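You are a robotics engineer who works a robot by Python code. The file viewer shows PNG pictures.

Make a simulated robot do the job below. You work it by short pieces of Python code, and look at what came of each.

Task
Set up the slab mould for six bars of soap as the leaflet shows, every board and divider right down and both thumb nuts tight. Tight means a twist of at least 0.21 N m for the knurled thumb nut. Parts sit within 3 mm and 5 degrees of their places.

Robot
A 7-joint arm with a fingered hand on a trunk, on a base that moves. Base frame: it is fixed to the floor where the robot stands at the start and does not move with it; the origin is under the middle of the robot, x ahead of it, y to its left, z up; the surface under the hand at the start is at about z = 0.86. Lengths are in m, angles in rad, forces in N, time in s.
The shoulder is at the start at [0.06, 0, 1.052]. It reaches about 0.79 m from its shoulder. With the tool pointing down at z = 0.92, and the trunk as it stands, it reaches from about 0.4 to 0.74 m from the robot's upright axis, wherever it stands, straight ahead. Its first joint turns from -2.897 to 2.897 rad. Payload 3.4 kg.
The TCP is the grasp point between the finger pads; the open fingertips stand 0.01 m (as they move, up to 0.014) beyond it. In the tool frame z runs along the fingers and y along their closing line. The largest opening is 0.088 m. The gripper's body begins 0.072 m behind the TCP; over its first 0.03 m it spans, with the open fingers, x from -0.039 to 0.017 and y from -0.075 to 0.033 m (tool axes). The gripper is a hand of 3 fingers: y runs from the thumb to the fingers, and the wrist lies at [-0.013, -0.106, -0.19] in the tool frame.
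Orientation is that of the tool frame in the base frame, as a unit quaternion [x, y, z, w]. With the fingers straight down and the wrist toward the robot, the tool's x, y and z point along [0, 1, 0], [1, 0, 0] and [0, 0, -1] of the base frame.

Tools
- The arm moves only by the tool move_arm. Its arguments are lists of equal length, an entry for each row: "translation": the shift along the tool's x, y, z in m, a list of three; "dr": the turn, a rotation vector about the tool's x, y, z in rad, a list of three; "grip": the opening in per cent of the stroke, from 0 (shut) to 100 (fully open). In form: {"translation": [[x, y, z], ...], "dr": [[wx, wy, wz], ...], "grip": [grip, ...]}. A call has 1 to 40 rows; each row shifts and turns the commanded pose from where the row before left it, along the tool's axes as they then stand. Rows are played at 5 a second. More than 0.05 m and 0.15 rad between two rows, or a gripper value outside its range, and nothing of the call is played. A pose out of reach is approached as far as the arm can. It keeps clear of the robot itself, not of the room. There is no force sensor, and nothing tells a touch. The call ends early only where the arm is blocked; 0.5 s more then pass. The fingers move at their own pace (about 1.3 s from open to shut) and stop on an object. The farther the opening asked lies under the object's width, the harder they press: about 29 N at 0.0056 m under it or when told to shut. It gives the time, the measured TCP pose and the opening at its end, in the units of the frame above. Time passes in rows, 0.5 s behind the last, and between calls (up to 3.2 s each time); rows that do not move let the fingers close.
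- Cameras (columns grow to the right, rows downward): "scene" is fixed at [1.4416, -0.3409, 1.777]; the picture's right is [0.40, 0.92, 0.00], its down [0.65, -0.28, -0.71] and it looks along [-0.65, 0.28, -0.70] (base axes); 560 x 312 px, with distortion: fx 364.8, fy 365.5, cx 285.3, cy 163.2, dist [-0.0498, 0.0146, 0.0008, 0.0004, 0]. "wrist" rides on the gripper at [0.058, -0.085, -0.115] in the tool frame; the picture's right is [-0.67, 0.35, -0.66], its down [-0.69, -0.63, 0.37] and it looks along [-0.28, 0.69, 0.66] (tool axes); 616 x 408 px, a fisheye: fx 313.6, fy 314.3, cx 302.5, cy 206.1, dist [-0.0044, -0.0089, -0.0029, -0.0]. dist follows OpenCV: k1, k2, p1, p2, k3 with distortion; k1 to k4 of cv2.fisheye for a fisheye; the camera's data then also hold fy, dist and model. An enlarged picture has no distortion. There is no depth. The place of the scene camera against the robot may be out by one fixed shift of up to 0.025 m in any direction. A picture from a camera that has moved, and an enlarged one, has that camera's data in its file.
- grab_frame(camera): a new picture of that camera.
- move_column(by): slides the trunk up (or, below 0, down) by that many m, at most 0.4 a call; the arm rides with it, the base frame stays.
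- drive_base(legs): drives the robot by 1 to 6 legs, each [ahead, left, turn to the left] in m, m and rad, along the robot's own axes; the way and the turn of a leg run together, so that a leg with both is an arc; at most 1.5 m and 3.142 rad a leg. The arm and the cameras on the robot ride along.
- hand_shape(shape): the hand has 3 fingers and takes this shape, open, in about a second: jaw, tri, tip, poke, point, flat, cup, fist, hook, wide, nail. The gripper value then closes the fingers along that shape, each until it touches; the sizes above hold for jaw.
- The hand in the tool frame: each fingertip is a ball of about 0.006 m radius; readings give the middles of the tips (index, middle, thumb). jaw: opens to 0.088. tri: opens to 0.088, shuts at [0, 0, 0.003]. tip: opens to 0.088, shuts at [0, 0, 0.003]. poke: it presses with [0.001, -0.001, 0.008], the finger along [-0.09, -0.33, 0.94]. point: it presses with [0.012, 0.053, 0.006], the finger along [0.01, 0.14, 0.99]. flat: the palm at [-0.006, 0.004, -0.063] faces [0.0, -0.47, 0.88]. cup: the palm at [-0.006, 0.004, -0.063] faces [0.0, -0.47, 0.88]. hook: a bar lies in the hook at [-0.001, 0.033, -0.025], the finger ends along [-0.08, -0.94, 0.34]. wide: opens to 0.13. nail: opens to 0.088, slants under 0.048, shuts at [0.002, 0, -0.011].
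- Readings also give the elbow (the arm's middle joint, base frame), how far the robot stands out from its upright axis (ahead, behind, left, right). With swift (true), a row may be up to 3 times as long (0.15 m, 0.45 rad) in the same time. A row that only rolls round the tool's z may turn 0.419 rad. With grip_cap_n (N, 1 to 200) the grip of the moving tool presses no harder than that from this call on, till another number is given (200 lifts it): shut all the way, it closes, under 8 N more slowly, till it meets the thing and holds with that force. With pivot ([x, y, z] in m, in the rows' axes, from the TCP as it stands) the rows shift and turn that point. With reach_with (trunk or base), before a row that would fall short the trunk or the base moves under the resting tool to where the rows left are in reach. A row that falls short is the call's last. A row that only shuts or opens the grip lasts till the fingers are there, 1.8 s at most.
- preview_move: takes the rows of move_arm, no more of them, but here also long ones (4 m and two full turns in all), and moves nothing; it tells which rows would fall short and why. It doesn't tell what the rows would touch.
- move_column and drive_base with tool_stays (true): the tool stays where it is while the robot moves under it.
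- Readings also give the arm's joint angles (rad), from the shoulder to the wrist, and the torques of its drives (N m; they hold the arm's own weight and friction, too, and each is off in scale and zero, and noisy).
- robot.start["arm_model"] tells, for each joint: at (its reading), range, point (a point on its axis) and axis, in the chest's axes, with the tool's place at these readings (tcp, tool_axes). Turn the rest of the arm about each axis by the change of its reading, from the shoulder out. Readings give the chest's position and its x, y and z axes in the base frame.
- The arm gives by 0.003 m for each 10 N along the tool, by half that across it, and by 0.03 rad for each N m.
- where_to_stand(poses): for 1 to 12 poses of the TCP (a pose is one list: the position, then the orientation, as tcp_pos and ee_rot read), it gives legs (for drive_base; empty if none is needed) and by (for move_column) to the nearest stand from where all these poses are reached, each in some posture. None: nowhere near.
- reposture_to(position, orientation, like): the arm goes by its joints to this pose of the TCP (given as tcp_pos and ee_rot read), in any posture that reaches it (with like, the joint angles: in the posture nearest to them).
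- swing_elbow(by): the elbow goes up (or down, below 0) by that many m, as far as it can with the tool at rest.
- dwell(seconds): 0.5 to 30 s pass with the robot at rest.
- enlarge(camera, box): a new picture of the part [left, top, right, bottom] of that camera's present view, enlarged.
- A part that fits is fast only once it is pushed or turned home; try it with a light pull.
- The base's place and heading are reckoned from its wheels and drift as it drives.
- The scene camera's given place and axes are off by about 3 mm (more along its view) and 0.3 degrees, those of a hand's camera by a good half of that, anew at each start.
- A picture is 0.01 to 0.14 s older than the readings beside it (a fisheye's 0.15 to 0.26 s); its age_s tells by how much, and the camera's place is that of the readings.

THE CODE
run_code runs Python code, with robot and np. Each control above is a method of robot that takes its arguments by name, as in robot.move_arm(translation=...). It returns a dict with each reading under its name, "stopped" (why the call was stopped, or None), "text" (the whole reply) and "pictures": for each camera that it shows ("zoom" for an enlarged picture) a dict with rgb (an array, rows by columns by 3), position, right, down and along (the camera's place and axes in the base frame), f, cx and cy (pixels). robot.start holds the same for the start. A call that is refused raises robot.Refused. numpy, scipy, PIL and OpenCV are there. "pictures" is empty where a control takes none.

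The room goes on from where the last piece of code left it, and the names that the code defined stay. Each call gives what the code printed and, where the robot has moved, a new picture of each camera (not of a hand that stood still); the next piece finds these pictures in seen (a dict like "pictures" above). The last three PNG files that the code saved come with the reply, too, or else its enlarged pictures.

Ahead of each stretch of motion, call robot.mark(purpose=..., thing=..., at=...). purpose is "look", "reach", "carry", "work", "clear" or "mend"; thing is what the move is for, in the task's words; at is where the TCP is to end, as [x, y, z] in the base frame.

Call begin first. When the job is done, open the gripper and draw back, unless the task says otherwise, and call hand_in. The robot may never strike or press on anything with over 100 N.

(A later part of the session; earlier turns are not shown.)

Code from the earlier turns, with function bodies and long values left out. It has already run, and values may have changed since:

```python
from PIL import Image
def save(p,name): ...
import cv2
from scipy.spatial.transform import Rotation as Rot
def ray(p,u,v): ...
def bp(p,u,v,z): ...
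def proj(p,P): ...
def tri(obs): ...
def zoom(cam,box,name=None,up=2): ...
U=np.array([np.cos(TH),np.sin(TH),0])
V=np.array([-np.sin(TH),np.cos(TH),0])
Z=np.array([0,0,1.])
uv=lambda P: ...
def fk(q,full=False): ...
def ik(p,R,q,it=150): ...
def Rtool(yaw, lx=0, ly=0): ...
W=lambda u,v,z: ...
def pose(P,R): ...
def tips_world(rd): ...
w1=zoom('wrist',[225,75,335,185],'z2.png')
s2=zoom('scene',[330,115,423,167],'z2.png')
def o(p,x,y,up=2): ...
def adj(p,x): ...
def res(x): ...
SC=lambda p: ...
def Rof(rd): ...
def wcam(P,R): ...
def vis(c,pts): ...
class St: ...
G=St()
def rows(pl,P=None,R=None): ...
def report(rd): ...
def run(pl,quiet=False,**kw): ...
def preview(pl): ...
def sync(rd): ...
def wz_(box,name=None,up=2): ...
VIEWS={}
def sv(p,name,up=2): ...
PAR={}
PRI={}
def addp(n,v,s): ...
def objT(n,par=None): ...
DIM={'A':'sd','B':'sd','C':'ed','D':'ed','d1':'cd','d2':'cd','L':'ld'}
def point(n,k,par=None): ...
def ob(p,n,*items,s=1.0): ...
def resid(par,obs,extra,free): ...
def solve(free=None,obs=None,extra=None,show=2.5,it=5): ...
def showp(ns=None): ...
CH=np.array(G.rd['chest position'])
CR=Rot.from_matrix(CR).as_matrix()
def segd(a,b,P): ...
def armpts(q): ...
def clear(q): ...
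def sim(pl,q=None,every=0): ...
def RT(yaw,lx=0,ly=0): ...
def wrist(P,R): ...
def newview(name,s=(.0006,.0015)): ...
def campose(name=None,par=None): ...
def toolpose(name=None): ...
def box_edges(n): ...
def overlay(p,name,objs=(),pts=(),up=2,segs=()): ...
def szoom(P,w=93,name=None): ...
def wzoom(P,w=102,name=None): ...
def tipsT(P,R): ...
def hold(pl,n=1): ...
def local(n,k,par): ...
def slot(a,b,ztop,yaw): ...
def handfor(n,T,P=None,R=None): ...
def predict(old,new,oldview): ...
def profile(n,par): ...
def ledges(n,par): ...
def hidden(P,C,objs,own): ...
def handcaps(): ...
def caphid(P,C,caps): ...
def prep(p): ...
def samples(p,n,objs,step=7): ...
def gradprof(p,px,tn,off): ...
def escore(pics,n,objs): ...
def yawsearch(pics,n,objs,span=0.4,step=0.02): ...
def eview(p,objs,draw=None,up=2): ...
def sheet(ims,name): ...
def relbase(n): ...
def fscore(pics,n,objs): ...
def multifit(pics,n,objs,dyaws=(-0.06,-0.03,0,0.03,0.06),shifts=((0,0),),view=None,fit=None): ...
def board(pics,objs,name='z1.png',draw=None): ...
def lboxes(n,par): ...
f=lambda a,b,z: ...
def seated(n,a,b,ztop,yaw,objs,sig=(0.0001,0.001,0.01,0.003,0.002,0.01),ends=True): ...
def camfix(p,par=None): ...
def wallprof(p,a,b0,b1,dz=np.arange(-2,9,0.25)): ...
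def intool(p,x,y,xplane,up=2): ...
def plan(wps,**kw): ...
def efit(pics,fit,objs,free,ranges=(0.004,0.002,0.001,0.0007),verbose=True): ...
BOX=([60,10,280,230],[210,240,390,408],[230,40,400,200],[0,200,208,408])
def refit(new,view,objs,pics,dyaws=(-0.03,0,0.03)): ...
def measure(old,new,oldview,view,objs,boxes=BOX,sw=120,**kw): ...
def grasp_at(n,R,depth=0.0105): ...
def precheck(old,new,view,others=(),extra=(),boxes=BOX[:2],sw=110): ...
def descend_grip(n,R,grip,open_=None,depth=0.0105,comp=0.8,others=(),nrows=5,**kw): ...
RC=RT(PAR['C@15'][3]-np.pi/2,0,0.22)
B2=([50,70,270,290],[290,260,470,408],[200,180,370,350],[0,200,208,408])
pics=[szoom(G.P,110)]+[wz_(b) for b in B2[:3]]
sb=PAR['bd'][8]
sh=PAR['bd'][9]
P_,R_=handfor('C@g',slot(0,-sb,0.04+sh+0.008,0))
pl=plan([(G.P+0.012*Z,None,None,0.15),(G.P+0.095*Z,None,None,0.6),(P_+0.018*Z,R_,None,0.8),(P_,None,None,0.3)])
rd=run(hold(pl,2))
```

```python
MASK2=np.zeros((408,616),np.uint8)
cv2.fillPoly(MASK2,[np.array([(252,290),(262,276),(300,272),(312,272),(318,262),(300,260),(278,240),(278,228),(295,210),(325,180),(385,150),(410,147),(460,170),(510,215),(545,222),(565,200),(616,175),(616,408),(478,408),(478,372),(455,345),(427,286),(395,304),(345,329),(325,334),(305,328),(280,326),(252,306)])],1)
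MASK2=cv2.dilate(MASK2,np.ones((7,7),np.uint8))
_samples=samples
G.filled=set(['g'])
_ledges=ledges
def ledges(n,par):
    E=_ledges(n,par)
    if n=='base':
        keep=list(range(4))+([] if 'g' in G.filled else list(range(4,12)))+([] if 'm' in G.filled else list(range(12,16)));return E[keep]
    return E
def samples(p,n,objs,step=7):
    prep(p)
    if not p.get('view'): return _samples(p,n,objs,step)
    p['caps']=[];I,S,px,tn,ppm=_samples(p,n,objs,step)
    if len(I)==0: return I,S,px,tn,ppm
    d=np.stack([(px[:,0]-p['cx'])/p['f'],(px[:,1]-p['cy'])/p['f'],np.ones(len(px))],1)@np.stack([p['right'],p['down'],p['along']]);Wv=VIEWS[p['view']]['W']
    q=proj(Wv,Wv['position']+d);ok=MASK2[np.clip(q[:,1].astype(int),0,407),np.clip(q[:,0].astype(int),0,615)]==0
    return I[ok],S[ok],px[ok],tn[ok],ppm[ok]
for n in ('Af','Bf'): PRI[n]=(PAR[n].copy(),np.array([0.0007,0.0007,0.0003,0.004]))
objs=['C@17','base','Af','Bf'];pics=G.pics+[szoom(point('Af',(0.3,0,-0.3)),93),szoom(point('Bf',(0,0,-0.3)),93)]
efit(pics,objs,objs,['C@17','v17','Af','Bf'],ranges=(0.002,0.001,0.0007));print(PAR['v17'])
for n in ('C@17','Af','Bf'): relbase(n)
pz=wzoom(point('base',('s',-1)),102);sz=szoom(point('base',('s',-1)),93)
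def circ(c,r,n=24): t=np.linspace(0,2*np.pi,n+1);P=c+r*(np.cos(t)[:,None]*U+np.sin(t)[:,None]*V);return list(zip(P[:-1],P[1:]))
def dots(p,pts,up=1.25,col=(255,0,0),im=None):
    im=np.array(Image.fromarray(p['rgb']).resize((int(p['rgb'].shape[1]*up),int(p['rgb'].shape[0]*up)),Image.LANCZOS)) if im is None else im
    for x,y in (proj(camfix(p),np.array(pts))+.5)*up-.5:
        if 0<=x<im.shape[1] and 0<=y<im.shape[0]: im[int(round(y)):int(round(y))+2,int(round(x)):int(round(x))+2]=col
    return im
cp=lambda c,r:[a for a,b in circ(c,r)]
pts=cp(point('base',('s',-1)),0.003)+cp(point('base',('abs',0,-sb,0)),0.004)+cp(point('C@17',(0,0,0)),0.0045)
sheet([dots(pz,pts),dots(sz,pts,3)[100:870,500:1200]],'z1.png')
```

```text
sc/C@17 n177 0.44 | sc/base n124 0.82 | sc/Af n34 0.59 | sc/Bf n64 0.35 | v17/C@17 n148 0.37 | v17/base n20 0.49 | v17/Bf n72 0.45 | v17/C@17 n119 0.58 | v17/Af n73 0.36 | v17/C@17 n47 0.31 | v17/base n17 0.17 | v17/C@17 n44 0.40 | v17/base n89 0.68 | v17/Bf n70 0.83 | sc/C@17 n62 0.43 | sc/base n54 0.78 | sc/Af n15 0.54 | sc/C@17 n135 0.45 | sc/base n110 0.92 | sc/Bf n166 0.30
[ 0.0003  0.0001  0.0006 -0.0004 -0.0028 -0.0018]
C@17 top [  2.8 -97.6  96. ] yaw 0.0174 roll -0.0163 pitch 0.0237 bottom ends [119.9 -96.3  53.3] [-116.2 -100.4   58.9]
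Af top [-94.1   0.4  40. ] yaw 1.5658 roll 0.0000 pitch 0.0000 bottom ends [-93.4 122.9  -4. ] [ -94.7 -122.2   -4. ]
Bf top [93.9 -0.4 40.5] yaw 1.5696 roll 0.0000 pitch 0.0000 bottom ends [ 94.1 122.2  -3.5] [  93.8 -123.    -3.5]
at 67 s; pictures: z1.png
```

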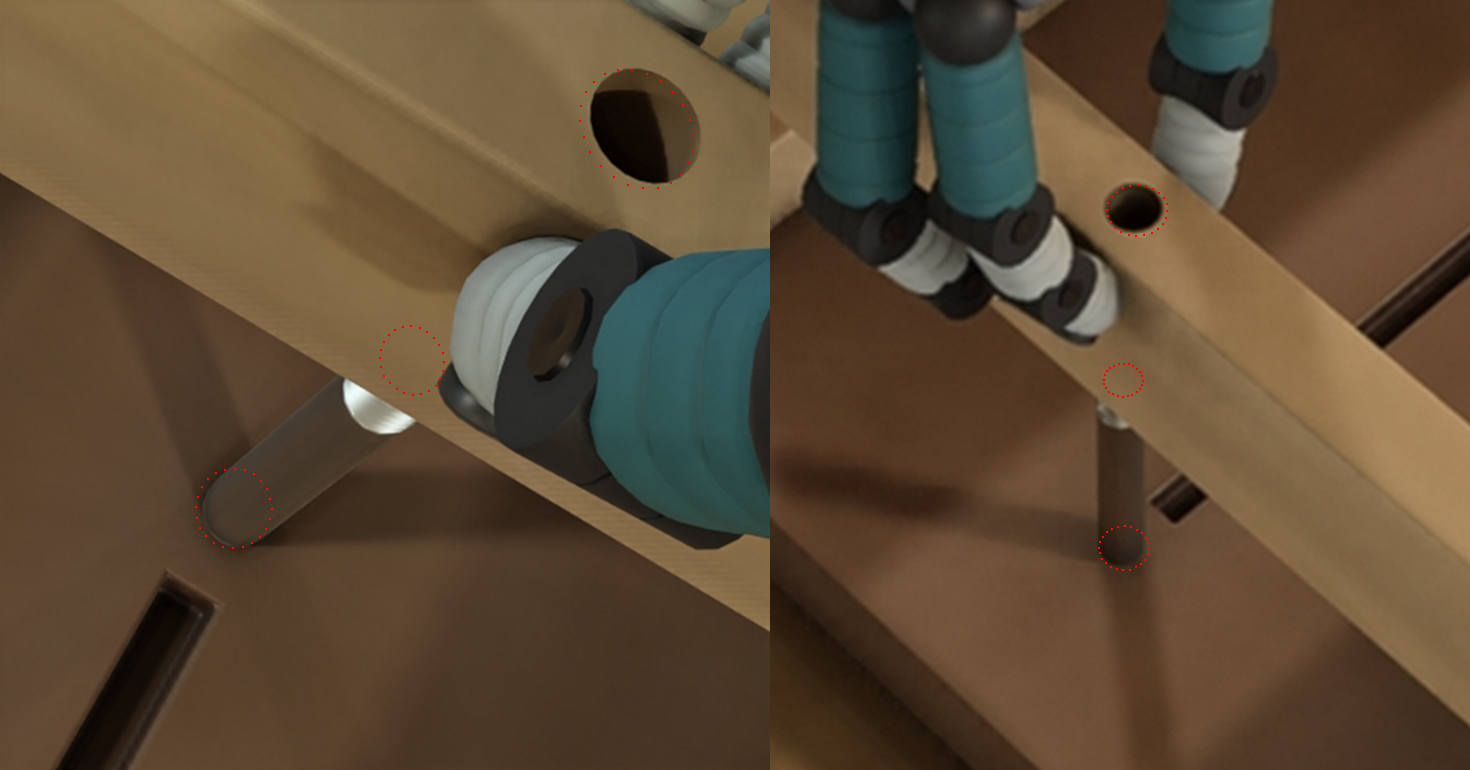

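```python
P_,R_=handfor('C@17',slot(0,-sb,0.04+sh+0.004,0))
pl=hold(plan([(P_,R_,None,0.15)],nmin=3))
pl+=plan([(P_-0.0095*Z,None,None,0.07)],P=P_,R=R_);sim(pl)
rd=run(hold(pl,1));print(rd['fingertips'])
```

```text
rows 12 q [-0.12  1.03 -0.58  1.02 -0.18  0.89  1.67] err 0.0001 clear 0.141 cam 0.249 ext 0.537
t 70.5 stopped None uvz [ 0.823  -0.4557  0.9583] err mm(uvz) [ 1.0312 -0.6704  1.0611] rot err [-0.0007  0.0079  0.0005] gap 0.0121
  q [-0.108, 1.035, -0.578, 1.004, -0.176, 0.901, 1.656] tau [-0.12, -13.44, -2.89, -4.78, -0.53, -0.2, 0.05] elbow [ 0.4805 -0.2554  1.2169] chest z 1.1073
[[0.0053, 0.0107, 0.0046], [-0.0096, 0.012, 0.0029], [0.0002, -0.0162, 0.0031]]
at 70 s; pictures: scene, wrist
```

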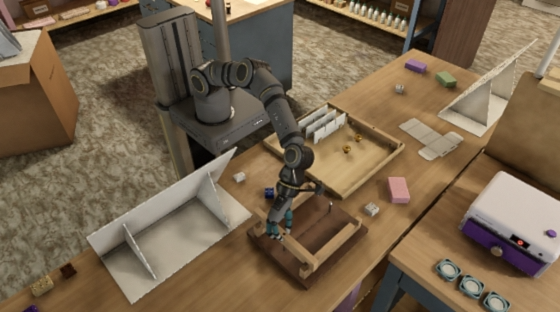

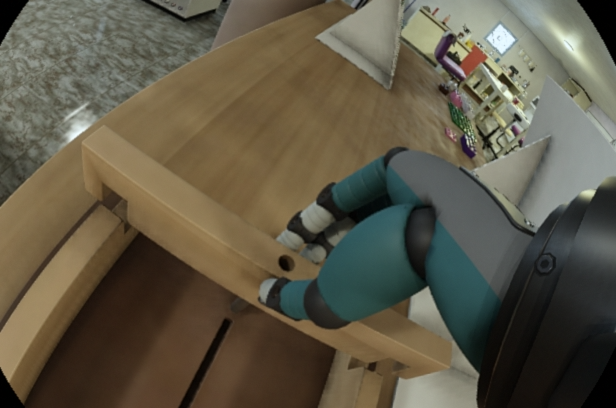

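```python
measure('C@17','C@18','v17','v18',['base','Af','Bf'],boxes=B2)
```

```text
scores [4.19, 4.19, 4.19]
   sc/C@18 n177 0.33 | sc/base n124 0.80 | sc/Af n37 0.70 | sc/Bf n77 0.48 | v18/C@18 n147 0.31 | v18/base n17 0.40 | v18/Bf n68 0.44 | v18/C@18 n120 0.29 | v18/Af n60 0.52 | v18/C@18 n47 0.13 | v18/base n21 0.42 | v18/C@18 n46 0.30 | v18/base n90 0.81 | v18/Bf n67 0.58
   sc/C@18 n177 0.32 | sc/base n124 0.80 | sc/Af n37 0.70 | sc/Bf n77 0.48 | v18/C@18 n147 0.33 | v18/base n17 0.40 | v18/Bf n68 0.43 | v18/C@18 n120 0.28 | v18/Af n60 0.57 | v18/C@18 n47 0.12 | v18/base n21 0.41 | v18/C@18 n46 0.30 | v18/base n90 0.79 | v18/Bf n67 0.57
v18 [ 0.0017  0.0004  0.0008  0.0002 -0.0015 -0.0018]
C@18 top [  0.4 -98.   80.9] yaw -0.0009 roll 0.0102 pitch 0.0274 bottom ends [117.3 -97.7  37.8] [-118.8  -97.5   44.2]
tool-cmd [ 0.0018 -0.0018  0.0012] [-0.0024  0.0046 -0.0018]
at 70 s; pictures: z1.png
```

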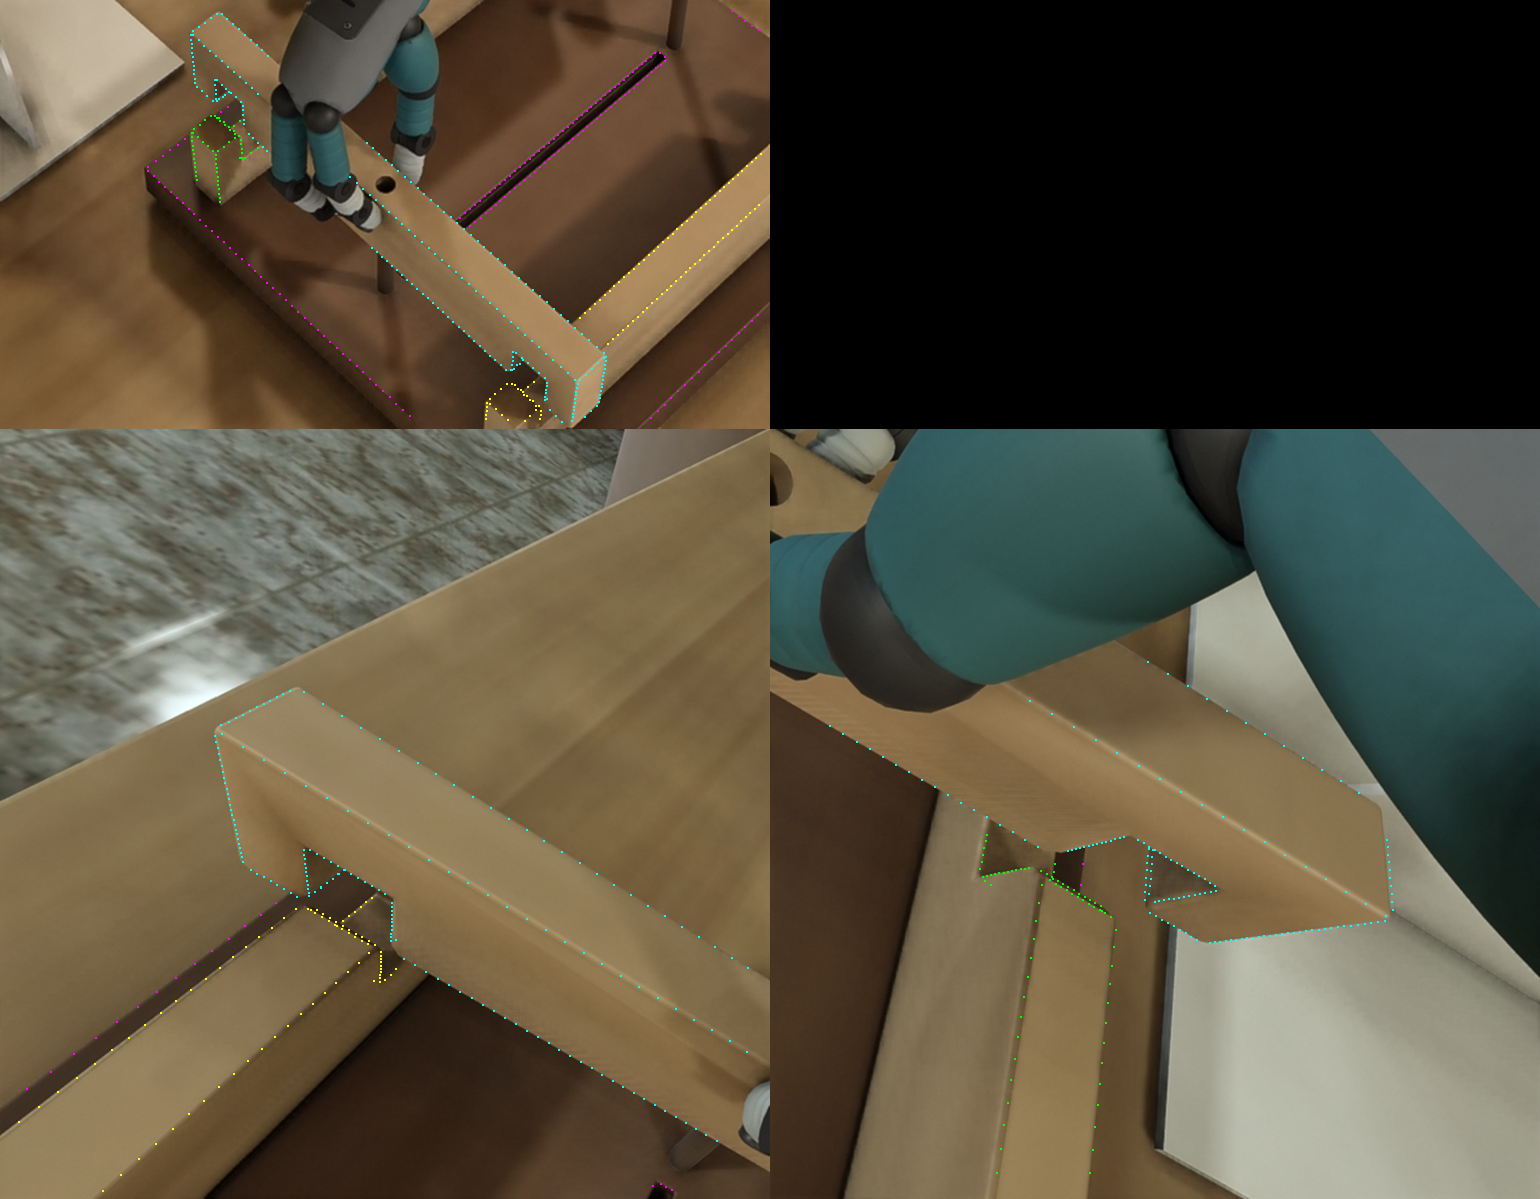

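```python
P_,R_=handfor('C@18',slot(0,-sb,0.04+0.034,0))
pl=plan([(P_,R_,None,0.08),(P_-0.0355*Z,None,None,0.1)]);sim(pl)
rd=run(hold(pl,2));print(rd['fingertips'])
```

```text
rows 15 q [-0.14  1.1  -0.6   1.08 -0.18  0.77  1.75] err 0.0001 clear 0.136 cam 0.249 ext 0.532
t 74.5 stopped None uvz [ 0.8203 -0.4557  0.9182] err mm(uvz) [-1.5197 -0.5838  3.4646] rot err [ 0.0028  0.0018 -0.0025] gap 0.014
  q [-0.133, 1.091, -0.595, 1.075, -0.18, 0.778, 1.737] tau [0.25, -11.93, -2.87, -3.14, -0.41, 0.1, 0.01] elbow [ 0.4856 -0.247   1.2046] chest z 1.1073
[[0.0047, 0.011, 0.0032], [-0.0092, 0.0119, 0.0049], [0.0004, -0.0157, 0.0023]]
at 74 s; pictures: scene, wrist
```

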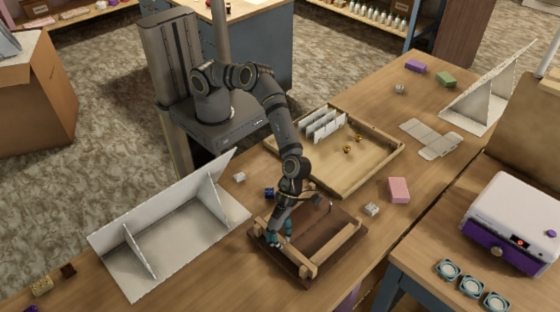

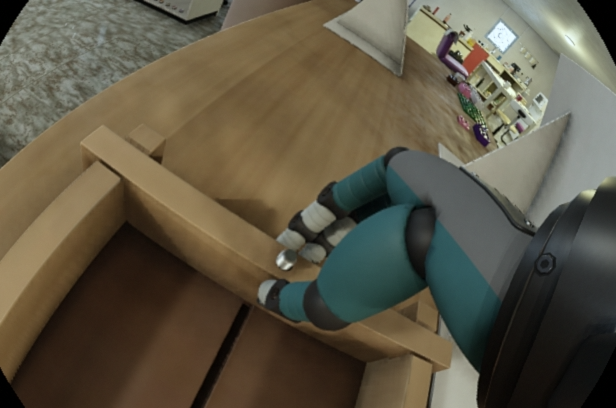

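```python
measure('C@18','C@19','v18','v19',['base','Af','Bf'],boxes=B2)
```

```text
scores [4.51, 4.51, 4.51]
   sc/C@19 n138 0.52 | sc/base n144 0.66 | sc/Af n42 0.61 | sc/Bf n105 1.29 | v19/C@19 n111 0.62 | v19/base n10 0.86 | v19/Bf n75 0.32 | v19/C@19 n67 0.69 | v19/Af n80 0.98 | v19/C@19 n46 0.22 | v19/base n23 1.21 | v19/C@19 n45 0.47 | v19/base n69 0.30 | v19/Bf n42 0.43
   sc/C@19 n137 0.53 | sc/base n144 0.66 | sc/Af n42 0.61 | sc/Bf n105 1.29 | v19/C@19 n111 0.62 | v19/base n10 0.79 | v19/Bf n75 0.31 | v19/C@19 n67 0.69 | v19/Af n79 1.00 | v19/C@19 n46 0.27 | v19/base n23 1.24 | v19/C@19 n45 0.48 | v19/base n69 0.26 | v19/Bf n42 0.41
v19 [ 0.0011  0.0006  0.0012  0.0002 -0.0029 -0.0018]
C@19 top [ -0.6 -97.7  40.1] yaw -0.0020 roll -0.0127 pitch -0.0018 bottom ends [117.5 -98.5   0.4] [-118.7  -98.    -0. ]
tool-cmd [ 0.0008 -0.0018  0.003 ] [ 0.0005  0.0035 -0.0035]
at 74 s; pictures: z1.png
```

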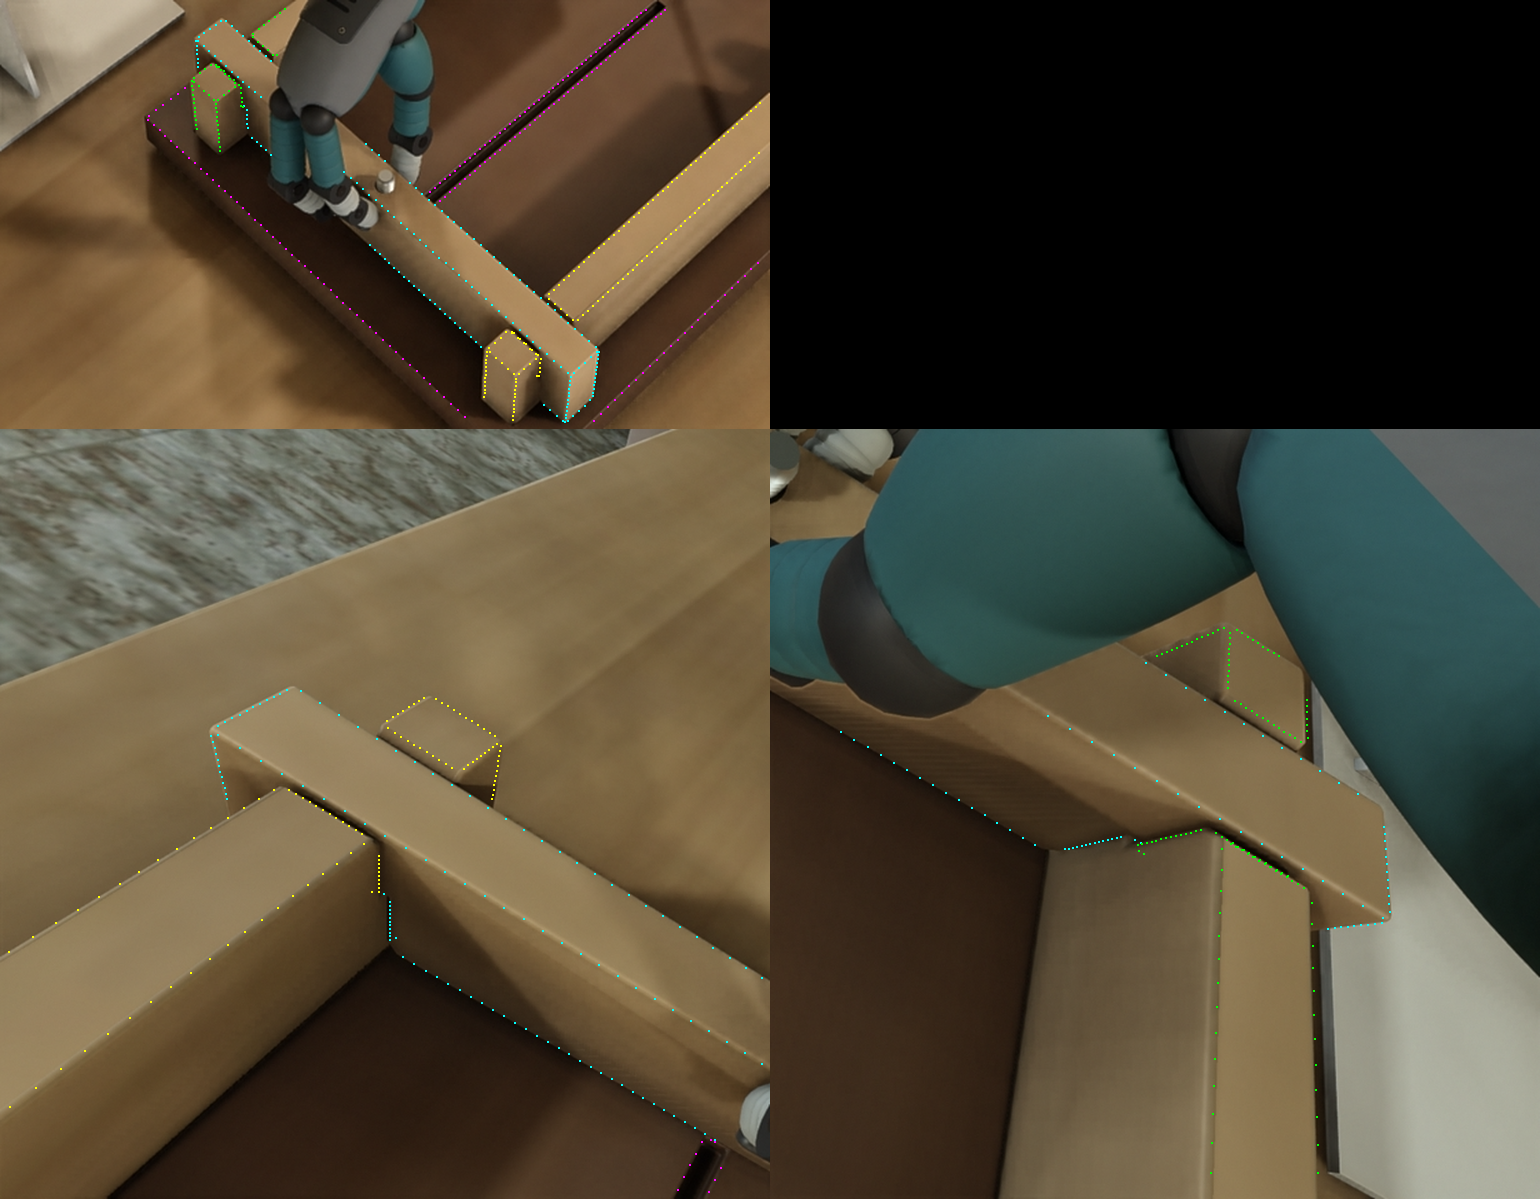

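```python
addp('Cf',PAR['C@19'][:4],[0.0007,0.0007,0.0003,0.004]);DIM['Cf']='ed'
addp('D@t',PAR['D'],[0.003,0.003,0.0003,0.03]);pp=[szoom(point('D',(0,0,-0.4)),93)];efit(pp,['D@t'],['D@t'],['D@t'],ranges=(0.003,0.0015,0.001));showp(['D','D@t'])
print('rim',uv(tri([(camfix(s2),(874+.5)/2-.5,(343+.5)/2-.5),(camfix(w1),(258+.5)/2-.5,(176+.5)/2-.5)])[0]))
RD=RT(PAR['D@t'][3]+np.pi/2,0,-0.3);PD=grasp_at('D@t',RD,0.009)
pl=plan([(G.P+0.025*Z,None,31,0.4),(G.P+0.055*Z,None,None,0.8),(W(0.77,-0.17,0.995),RT(0,0,-0.1),None),(PD+0.065*Z,RD,None),(PD+0.03*Z,None,None,0.5)],wmax=0.135);q=sim(pl,every=5)
Rs2=RT(PAR['base'][3]+np.pi/2,0,-0.3);Ps2=point('base',('abs',0,0.098,0.0335))
sim(plan([(PD,None,None),(PD+0.09*Z,None,None),(Ps2+0.075*Z,Rs2,None),(Ps2,None,None)],P=PD+0.03*Z,R=RD),q,every=4);sheet([eview(pp[0],['D@t'],up=1)],'z1.png')
```

```text
sc/D@t n194 0.32
D [0.6803 0.152  0.9072 0.0151] +- [0.0009 0.0009 0.0011 0.0031]
D@t [0.6805 0.1523 0.9072 0.0158] +- [0.0003 0.0004 0.0003 0.002 ]
rim [0.7998 0.1833 0.8855]
0 [-0.14  1.09 -0.6   1.08 -0.18  0.78  1.74] 0.0 [0.136 0.257]
5 [-0.28  0.84 -0.59  1.33 -0.29  0.67  1.53] 0.0 [0.165 0.243]
10 [-0.41  0.6  -0.47  1.61 -0.47  0.45  1.16] 0.0 [0.208 0.279]
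15 [-0.3   0.5  -0.11  1.64 -0.45  0.42  0.58] 0.0 [0.27  0.339]
20 [-0.18  0.52  0.27  1.68 -0.45  0.27  0.08] 0.0 [0.316 0.402]
25 [-0.07  0.81  0.73  1.44 -0.51  0.4  -0.51] 0.0 [0.3   0.465]
30 [-0.16  1.06  0.84  1.23 -0.57  0.49 -0.79] 0.0 [0.284 0.497]
rows 31 q [-0.16  1.06  0.84  1.23 -0.57  0.49 -0.79] err 0.0000 clear 0.136 cam 0.243 ext 0.526
0 [-0.16  1.07  0.84  1.23 -0.57  0.47 -0.79] 0.0 [0.283 0.497]
4 [-0.01  0.95  0.94  1.28 -0.51  0.6  -0.85] 0.0 [0.274 0.462]
8 [ 0.43  0.99  1.11  1.39 -0.43  0.7  -1.19] 0.0 [0.193 0.317]
12 [ 0.64  1.13  1.17  1.14 -0.4   0.98 -1.51] 0.0001 [0.108 0.192]
16 [ 0.63  1.35  1.12  0.86 -0.43  1.09 -1.74] 0.0 [0.038 0.18 ]
rows 18 q [ 0.63  1.36  1.12  0.86 -0.43  1.08 -1.75] err 0.0001 clear 0.035 cam 0.160 ext 0.548
at 74 s; pictures: z1.png
```

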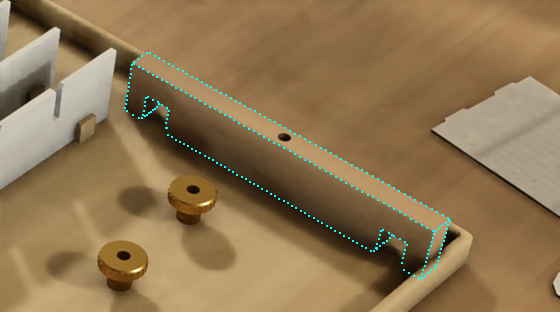

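```python
def ik3(P,R,q,q3):
    q=np.array(q,float);p=CR.T@(P-CH);Rr=CR.T@R
    for t3 in np.linspace(q[2],q3,12):
        q[2]=t3
        for k in range(60):
            pp,RR,ax,pt=fk(q,True);e=np.r_[p-pp,0.3*Rot.from_matrix(Rr@RR.T).as_rotvec()]
            if np.linalg.norm(e)<1e-4:break
            J=np.vstack([np.cross(ax,pp-pt).T,0.3*ax.T]);J[:,2]=0;dq=J.T@np.linalg.solve(J@J.T+1e-4*np.eye(6),e);q=q+dq*min(1,0.3/np.abs(dq).max())
    return q
qn=np.array(G.rd['joint angles']);Pup=G.P+0.07*Z-0.01*U+0.02*V;qup,_=ik(CR.T@(Pup-CH),CR.T@G.R,qn)
for q3 in (0.2,-0.1,-0.4):
    qD=ik3(PD+0.07*Z,RD,q,q3);print('q3',q3,qD.round(2))
    tr=np.array([uv(armpts(qup+s*(qD-qup))[5]) for s in np.linspace(0,1,9)]);print(' min z',tr[:,2].min(),'clear',min(clear(qup+s*(qD-qup))[0] for s in np.linspace(0,1,9)),tr[4])
    sim(plan([(PD,None,None),(PD+0.09*Z,None,None),(Ps2+0.075*Z,Rs2,None),(Ps2,None,None)],P=PD+0.07*Z,R=RD),qD)
```

```text
q3 0.2 [-0.52  0.82  0.2   1.22  0.42  0.55 -1.34]
 min z 0.9297252474735478 clear 0.15956429195273095 [ 0.7893 -0.1176  0.9297]
rows 19 q [ 0.32  1.12  0.25  0.86  0.53  1.1  -2.1 ] err 0.0001 clear 0.087 cam 0.160 ext 0.548
q3 -0.1 [-0.7   0.81 -0.1   1.22  0.75  0.61 -1.52]
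 min z 0.9416253942011166 clear 0.15956429195273095 [ 0.788  -0.1142  0.9416]
rows 19 q [ 0.15  1.11 -0.12  0.86  0.88  1.18 -2.21] err 0.0001 clear 0.105 cam 0.160 ext 0.548
q3 -0.4 [-0.88  0.85 -0.4   1.22  1.04  0.7  -1.64]
 min z 0.9474735283514051 clear 0.15956429195273095 [ 0.7842 -0.1131  0.9475]
rows 19 q [ 0.02  1.15 -0.43  0.86  1.16  1.27 -2.27] err 0.0001 clear 0.118 cam 0.160 ext 0.548
at 74 s; pictures: none, as the robot has not moved
```

```python
Pup=G.P+0.10*Z-0.02*U+0.04*V;qup,_=ik(CR.T@(Pup-CH),CR.T@G.R,qn);PD0=PD+0.10*Z-0.02*V;qD=ik3(PD0,RD,q,-0.1)
tr=np.array([uv(armpts(qup+s*(qD-qup))[5]) for s in np.linspace(0,1,9)]);print(tr)
robot.mark(purpose='clear',thing='first holed end board',at=[float(a) for a in Pup])
run([[G.P,G.R,31]],quiet=True)
rd=run(plan([(G.P+0.025*Z,None,31,0.4),(Pup,None,None,0.9)]))
robot.mark(purpose='reach',thing='second holed end board',at=[float(a) for a in PD])
def repost(P,R,like):
    rd=robot.reposture_to(position=[float(a) for a in P],orientation=[float(a) for a in Rot.from_matrix(R).as_quat()],like=[float(a) for a in like]);G.P=np.array(P);G.R=R;G.rd=rd;report(rd);return rd
rd=repost(PD0,RD,qD)
if not rd['stopped'] and np.linalg.norm(np.array(rd['tcp_pos'])-PD0)<0.01:
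    rd=run(hold(plan([(PD+0.045*Z,None,None,0.8),(PD+0.03*Z,None,None,0.5)])))
```

```text
[[ 0.8018 -0.4151  1.0147]
 [ 0.8063 -0.3359  0.9934]
 [ 0.8017 -0.2587  0.9798]
 [ 0.7902 -0.1854  0.9726]
 [ 0.7739 -0.1164  0.9704]
 [ 0.7545 -0.0511  0.9722]
 [ 0.7324  0.0116  0.9777]
 [ 0.7074  0.0727  0.9871]
 [ 0.6786  0.1322  1.0008]]
t 77.5 stopped None uvz [ 0.8025 -0.4156  1.0147] err mm(uvz) [ 0.717  -0.5028 -0.0354] rot err [ 0.0025  0.0019 -0.0006] gap 0.0274
  q [-0.251, 0.826, -0.607, 1.199, -0.257, 0.929, 1.721] tau [0.07, -11.22, -2.29, -4.85, -0.45, -0.12, 0.02] elbow [ 0.4438 -0.2303  1.2617] chest z 1.1072
t 81.5 stopped None uvz [0.6785 0.133  1.0011] err mm(uvz) [-0.1659  0.752   0.31  ] rot err [ 0.      0.0015 -0.0023] gap 0.0274
  q [-0.646, 0.714, -0.061, 1.278, 0.695, 0.646, -1.499] tau [0.52, -12.15, 0.1, -4.78, 0.17, -0.18, -0.03] elbow [ 0.3961 -0.1478  1.286 ] chest z 1.1071
t 83.0 stopped None uvz [0.6796 0.1514 0.9301] err mm(uvz) [ 0.9787 -0.8442 -0.69  ] rot err [-0.0019  0.0018 -0.0026] gap 0.0274
  q [-0.628, 0.88, 0.01, 1.236, 0.726, 0.517, -1.569] tau [-0.33, -12.53, 0.25, -4.68, 0.11, -0.22, 0.06] elbow [ 0.4142 -0.1355  1.2475] chest z 1.1071
at 83 s; pictures: scene, wrist
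```

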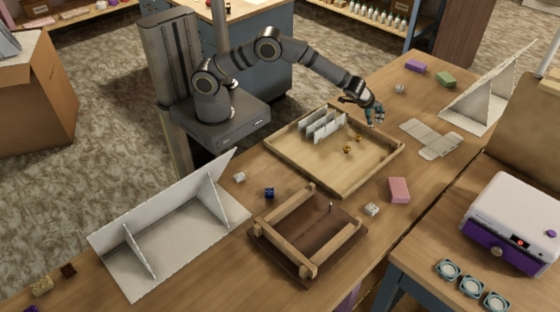

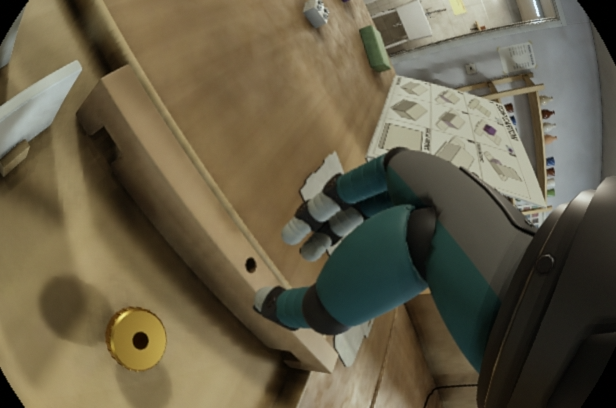

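```python
precheck('D@t','D@20','v20')
```

```text
sc/D@20 n155 0.33 | v20/D@20 n143 0.27 | v20/D@20 n134 0.40
D@20 [0.6804 0.1524 0.9071 0.0163] moved [-0.0001  0.0001 -0.0001  0.0005] score 4.076387793552446
v20 [ 0.0004 -0.0001  0.0011  0.0001  0.0004  0.0007] +- [0.0006 0.0004 0.0004 0.002  0.0021 0.002 ]
tool-cmd [ 0.0026 -0.0004 -0.0011] [ 0.0007  0.0019 -0.0004]
at 83 s; pictures: z1.png
```

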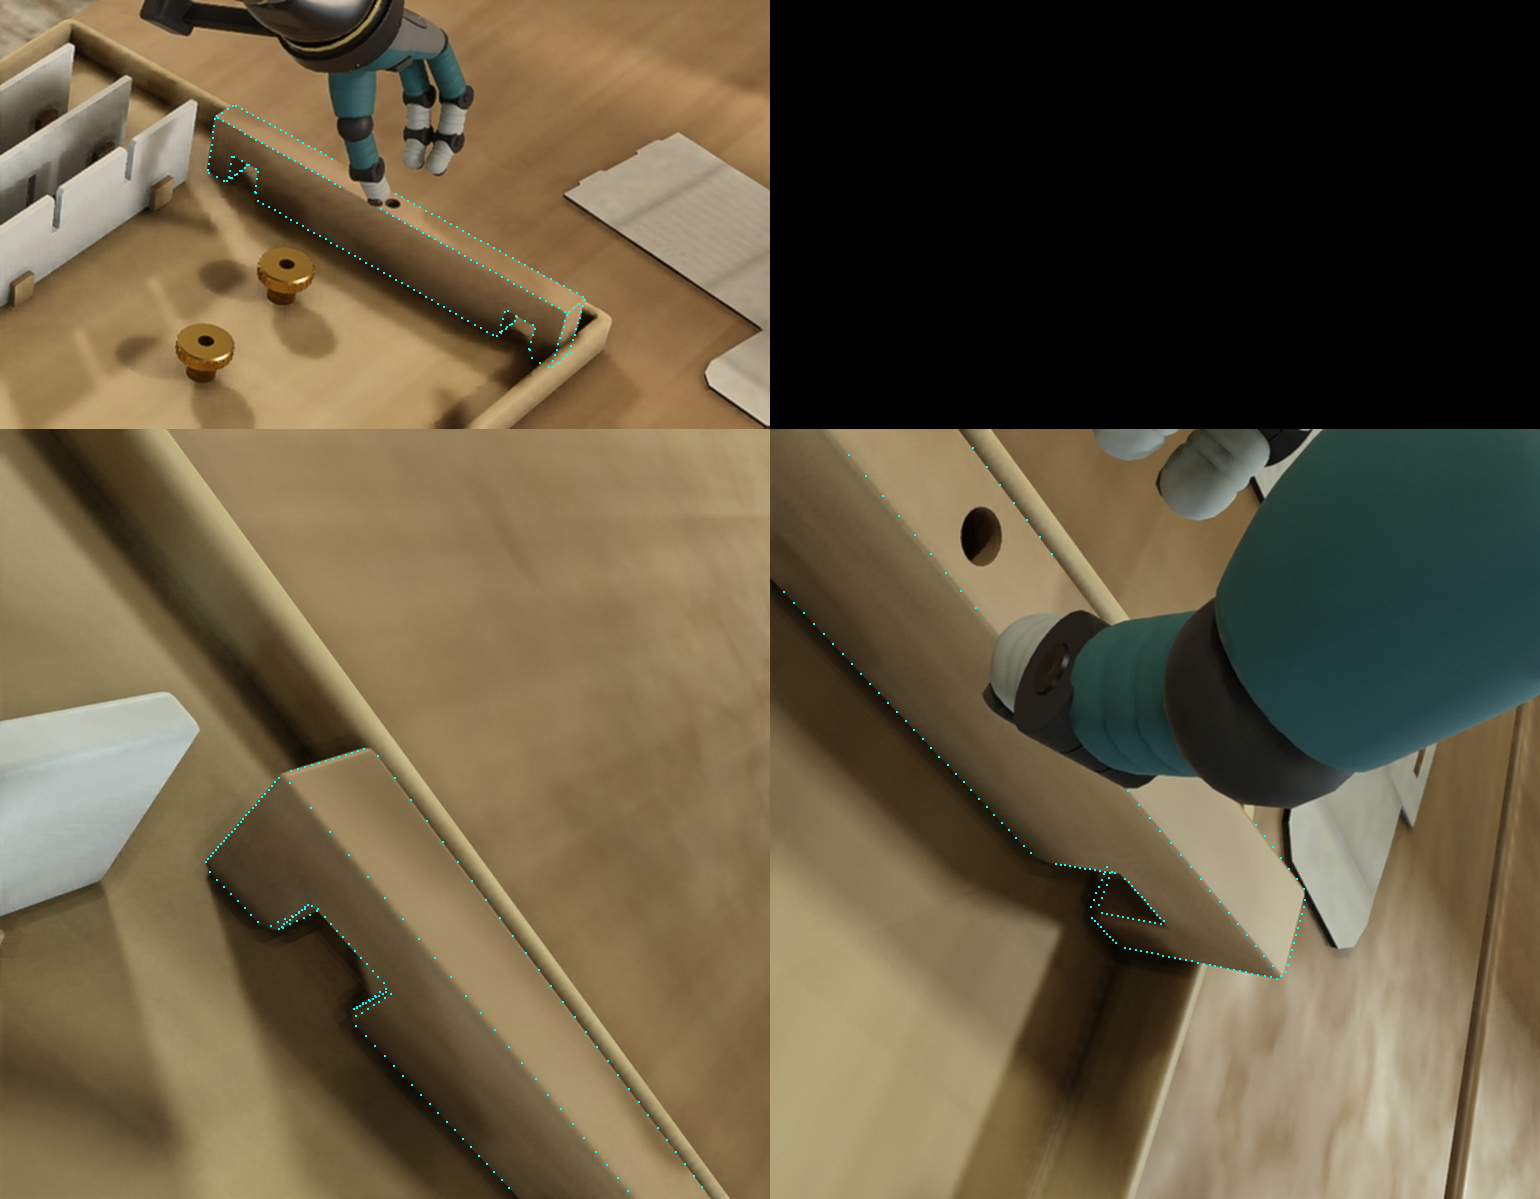

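```python
def grasp_at(n,R,depth=0.0105): return point(n,('abs',0,0,-depth))-R@np.array([-0.0022,0,0.003])
RD=RT(PAR['D@20'][3]+np.pi/2,0,-0.3)
descend_grip('D@20',RD,14,depth=0.0098)
```

```text
t 84.4 stopped None uvz [0.6755 0.1534 0.8996] err mm(uvz) [ 0.2453  0.6988 -0.8478] rot err [ 0.      0.0015 -0.0031] gap 0.0274
  q [-0.602, 0.929, 0.059, 1.253, 0.747, 0.452, -1.627] tau [0.07, -12.23, 0.82, -4.83, 0.14, -0.23, 0.01] elbow [ 0.4229 -0.1304  1.2379] chest z 1.1071
   sc/D@20x n153 0.34
moved [ 0.     -0.      0.      0.0007] 3.98404225393685
t 86.6 stopped None uvz [0.6756 0.1533 0.8993] err mm(uvz) [ 0.3387  0.6631 -1.1478] rot err [ 0.      0.0015 -0.0031] gap 0.0163
  q [-0.602, 0.93, 0.061, 1.253, 0.747, 0.45, -1.628] tau [-0.32, -12.78, 0.4, -5.32, 0.15, -0.23, 0.09] elbow [ 0.4229 -0.1304  1.2379] chest z 1.1071
[[0.0044, 0.0118, 0.0036], [-0.0088, 0.0131, 0.002], [0.0013, -0.013, 0.0024]]
at 87 s; pictures: scene, wrist, z1.png
```

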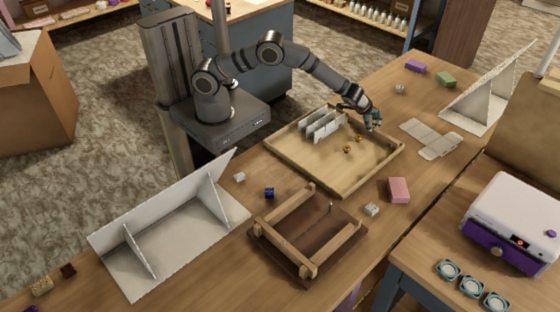

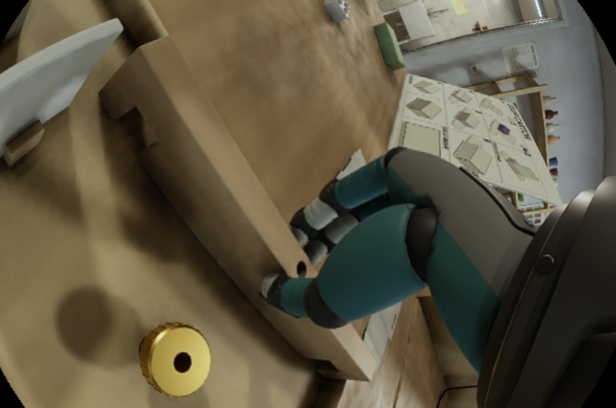

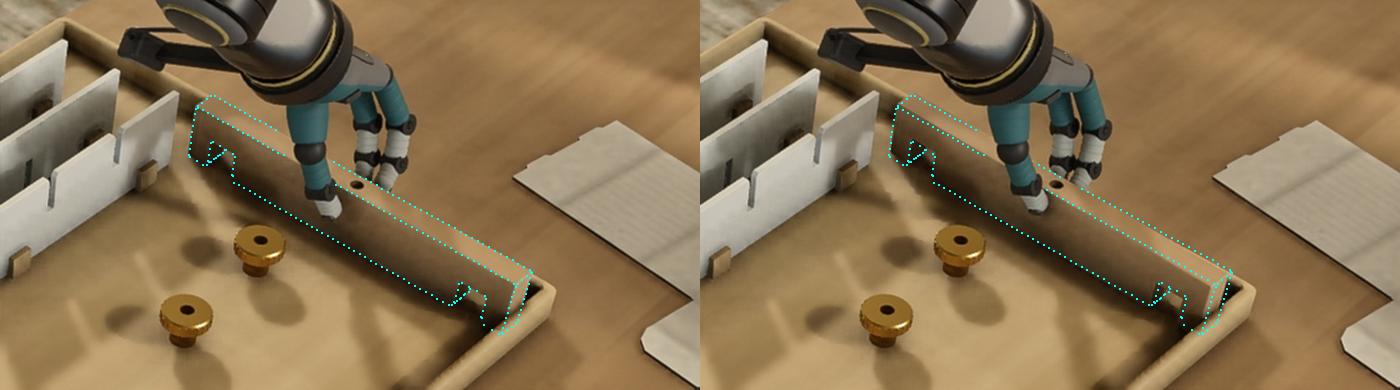

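```python
newview('v21',s=(0.0012,0.003));addp('D@g',np.r_[PAR['D@20'],0,0],[.003,.003,.0005,.1,.1,.02])
pics=[szoom(G.P,110)]+[wz_(b) for b in BOX[:2]];multifit(pics,'D@g',['D@g'],dyaws=(-0.03,0),view='v21',fit=['D@g']);showp(['D@g','v21'])
P_,R_=handfor('D@g',slot(0,sb,0.04+sh+0.008,0))
pl=plan([(G.P+0.012*Z,None,None,0.15),(G.P+0.09*Z,None,None,0.6),(P_+0.018*Z,R_,None,0.8),(P_,None,None,0.3)]);sim(pl);sheet([eview(pics[2],['D@g'],up=0.5)],'z1.png')
robot.mark(purpose='carry',thing='second holed end board',at=[float(a) for a in P_-0.056*Z])
rd=run(hold(pl,2));print(rd['fingertips'],clear(np.array(rd['joint angles'])))
```

```text
scores [3.67, 3.66]
   sc/D@g n147 0.81 | v21/D@g n144 0.37 | v21/D@g n133 0.52
D@g [ 0.68    0.1524  0.9073  0.0004 -0.014   0.0001] +- [0.0004 0.0005 0.0004 0.0029 0.0045 0.003 ]
v21 [ 0.      0.0004 -0.0012 -0.0019  0.0045 -0.005 ] +- [0.0006 0.0005 0.0005 0.0027 0.0024 0.0023]
rows 23 q [ 0.19  1.01 -0.05  0.86  0.8   1.25 -2.14] err 0.0001 clear 0.118 cam 0.153 ext 0.548
t 92.3 stopped None uvz [ 0.8171 -0.2594  0.9742] err mm(uvz) [-0.4599 -1.5309  1.1864] rot err [-0.0021  0.0012 -0.    ] gap 0.0134
  q [0.199, 1.009, -0.037, 0.86, 0.784, 1.255, -2.133] tau [-0.3, -13.96, 0.71, -4.81, 0.44, 0.02, 0.03] elbow [ 0.4772 -0.3076  1.2161] chest z 1.1066
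[[0.0044, 0.0118, 0.0036], [-0.0089, 0.0128, 0.0024], [0.0003, -0.0131, 0.0025]] (np.float64(0.11710697951500562), np.float64(0.15499760319507097))
at 92 s; pictures: scene, wrist, z1.png
```

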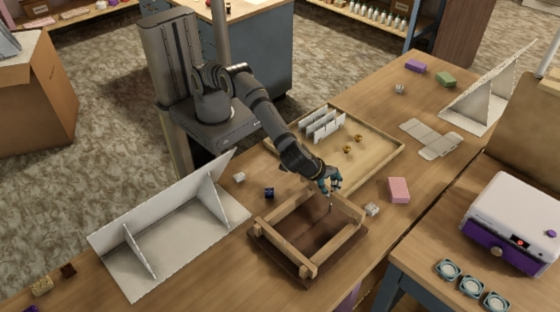

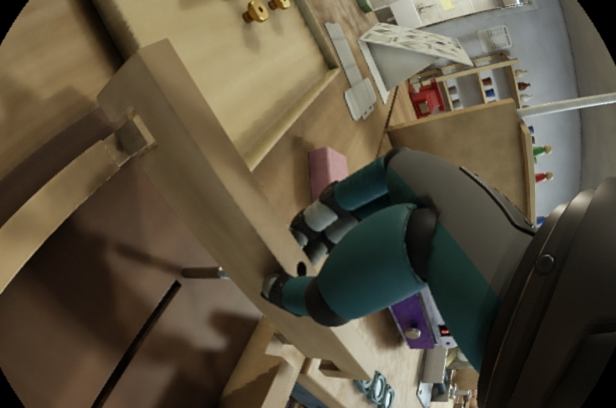

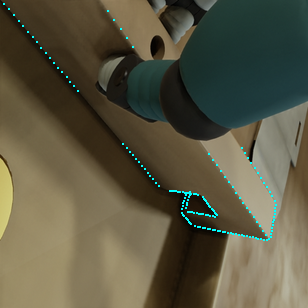

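```python
B3=([60,10,280,230],[230,250,400,408],[0,170,238,408])
measure('D@g','D@22','v21','v22',['base','Af','Bf','Cf'],boxes=B3,dyaws=(-0.1,-0.05,0,0.05,0.1))
```

```text
scores [4.13, 4.13, 4.13, 3.64, 2.19]
   sc/D@22 n143 0.46 | sc/base n48 0.82 | sc/Af n77 0.98 | sc/Bf n38 0.33 | v22/D@22 n146 0.45 | v22/base n14 1.43 | v22/Af n86 0.86 | v22/D@22 n130 0.46 | v22/Bf n81 0.74 | v22/D@22 n70 0.30 | v22/base n63 1.22 | v22/Af n44 0.86 | v22/Bf n61 0.52
   sc/D@22 n142 0.44 | sc/base n48 0.82 | sc/Af n77 0.98 | sc/Bf n38 0.33 | v22/D@22 n144 0.40 | v22/base n14 1.49 | v22/Af n86 0.84 | v22/D@22 n130 0.46 | v22/Bf n81 0.65 | v22/D@22 n70 0.31 | v22/base n62 1.20 | v22/Af n44 0.68 | v22/Bf n61 0.50
v22 [-0.0006 -0.0014  0.0011 -0.0012 -0.001  -0.0055]
D@22 top [-1.1 97.4 98.5] yaw 0.0108 roll -0.0123 pitch -0.0113 bottom ends [117.4  98.2  59.9] [-118.7   95.6   57.2]
tool-cmd [ 0.0004 -0.0011  0.001 ] [-0.0014  0.0014 -0.0061]
at 92 s; pictures: z1.png
```

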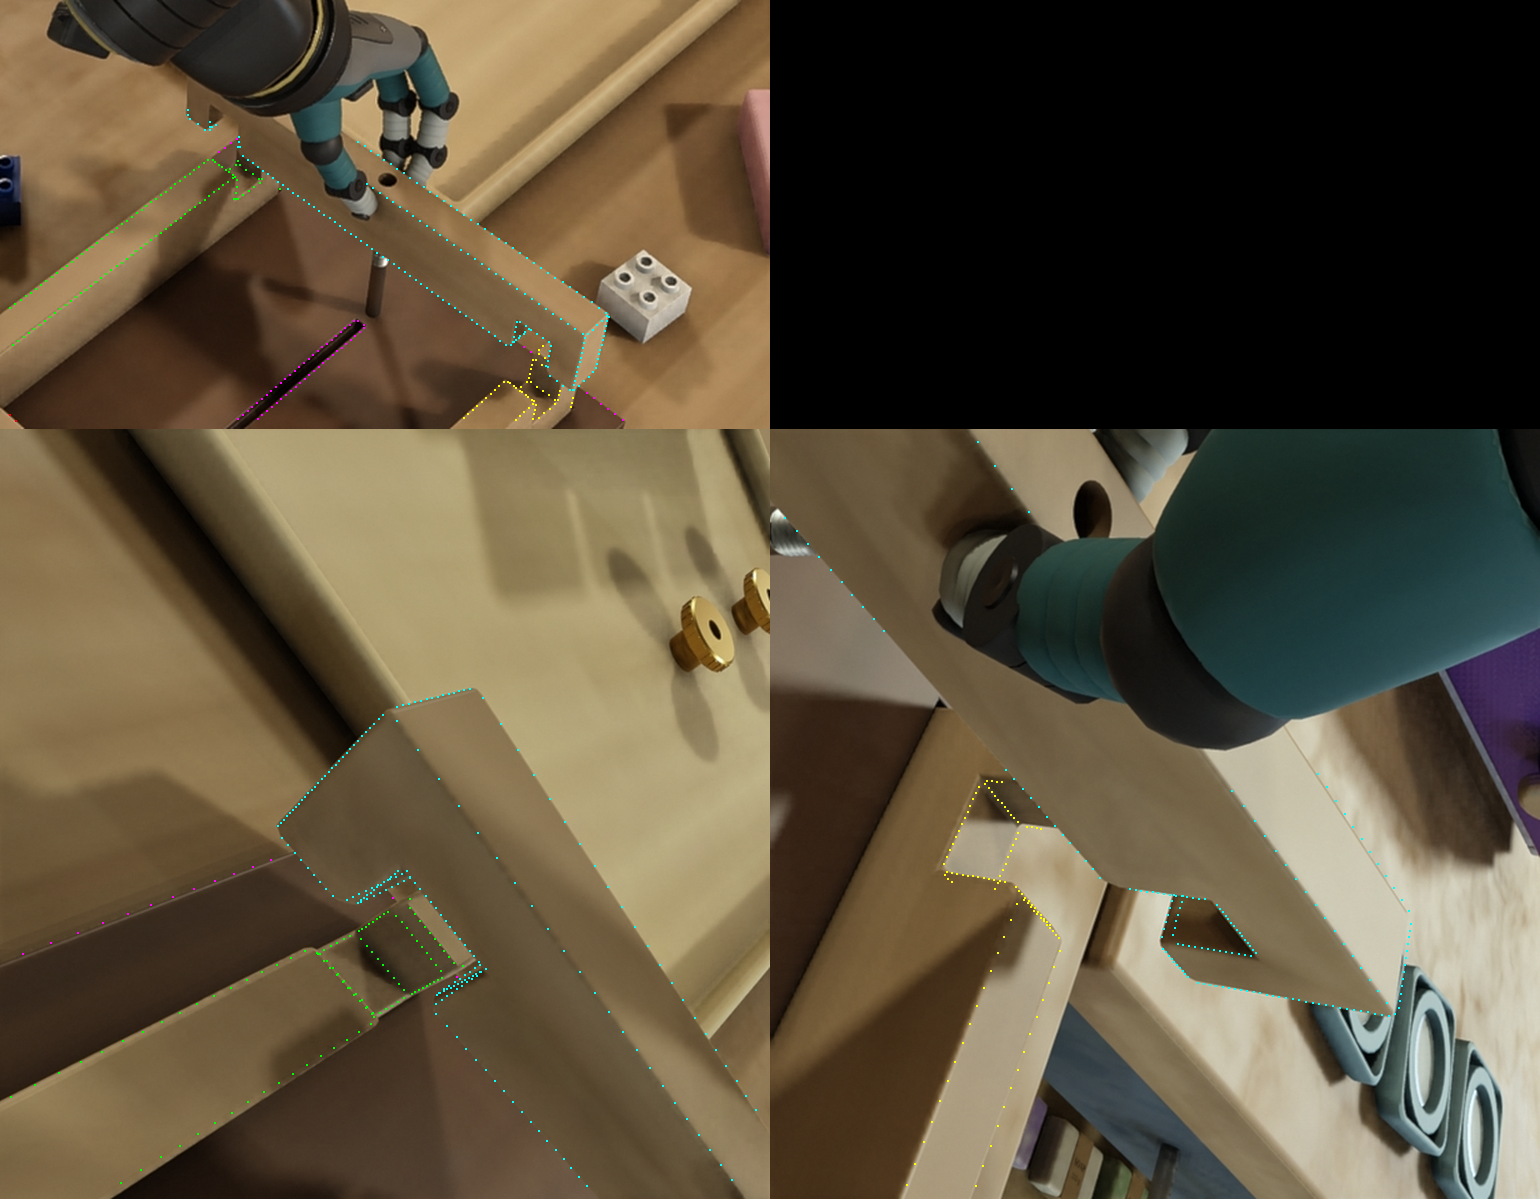

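```python
objs=['D@22','base','Af','Bf','Cf'];pics=G.pics+[szoom(point('Af',(-0.3,0,-0.3)),93),szoom(point('Bf',(-0.2,0,-0.3)),93)]
efit(pics,objs,objs,['D@22','v22','Af','Bf','Cf'],ranges=(0.002,0.001,0.0007),verbose=False);print(PAR['v22'])
for n in ('D@22','Af','Bf','Cf'): relbase(n)
pz=wzoom(point('base',('abs',0,sb,0.03)),102);pts=cp(point('base',('s',1)),0.003)+cp(point('base',('abs',0,sb,0)),0.0036)+cp(point('base',('abs',0,sb,0.041)),0.004);sheet([dots(pz,pts,1)],'z1.png')
P_,R_=handfor('D@22',slot(0,sb,0.04+sh+0.004,0));print(uv(P_-G.P))
```

```text
[-0.0009 -0.0014  0.0007 -0.0015 -0.0005 -0.0045]
D@22 top [-1.4 97.6 98.1] yaw 0.0122 roll -0.0122 pitch -0.0103 bottom ends [117.1  98.5  59.3] [-119.1   95.7   56.9]
Af top [-94.2   0.   40.2] yaw 1.5697 roll 0.0000 pitch 0.0000 bottom ends [-94.1 122.6  -3.8] [ -94.3 -122.5   -3.8]
Bf top [93.5 -0.  39.9] yaw 1.5671 roll 0.0000 pitch 0.0000 bottom ends [ 93.9 122.5  -4.1] [  93.  -122.6   -4.1]
Cf top [ -0.7 -98.1  40.1] yaw 0.0004 roll 0.0000 pitch 0.0000 bottom ends [117.4 -98.    0.1] [-118.8  -98.1    0.1]
[ 0.0013  0.0006 -0.006 ]
at 92 s; pictures: z1.png
```

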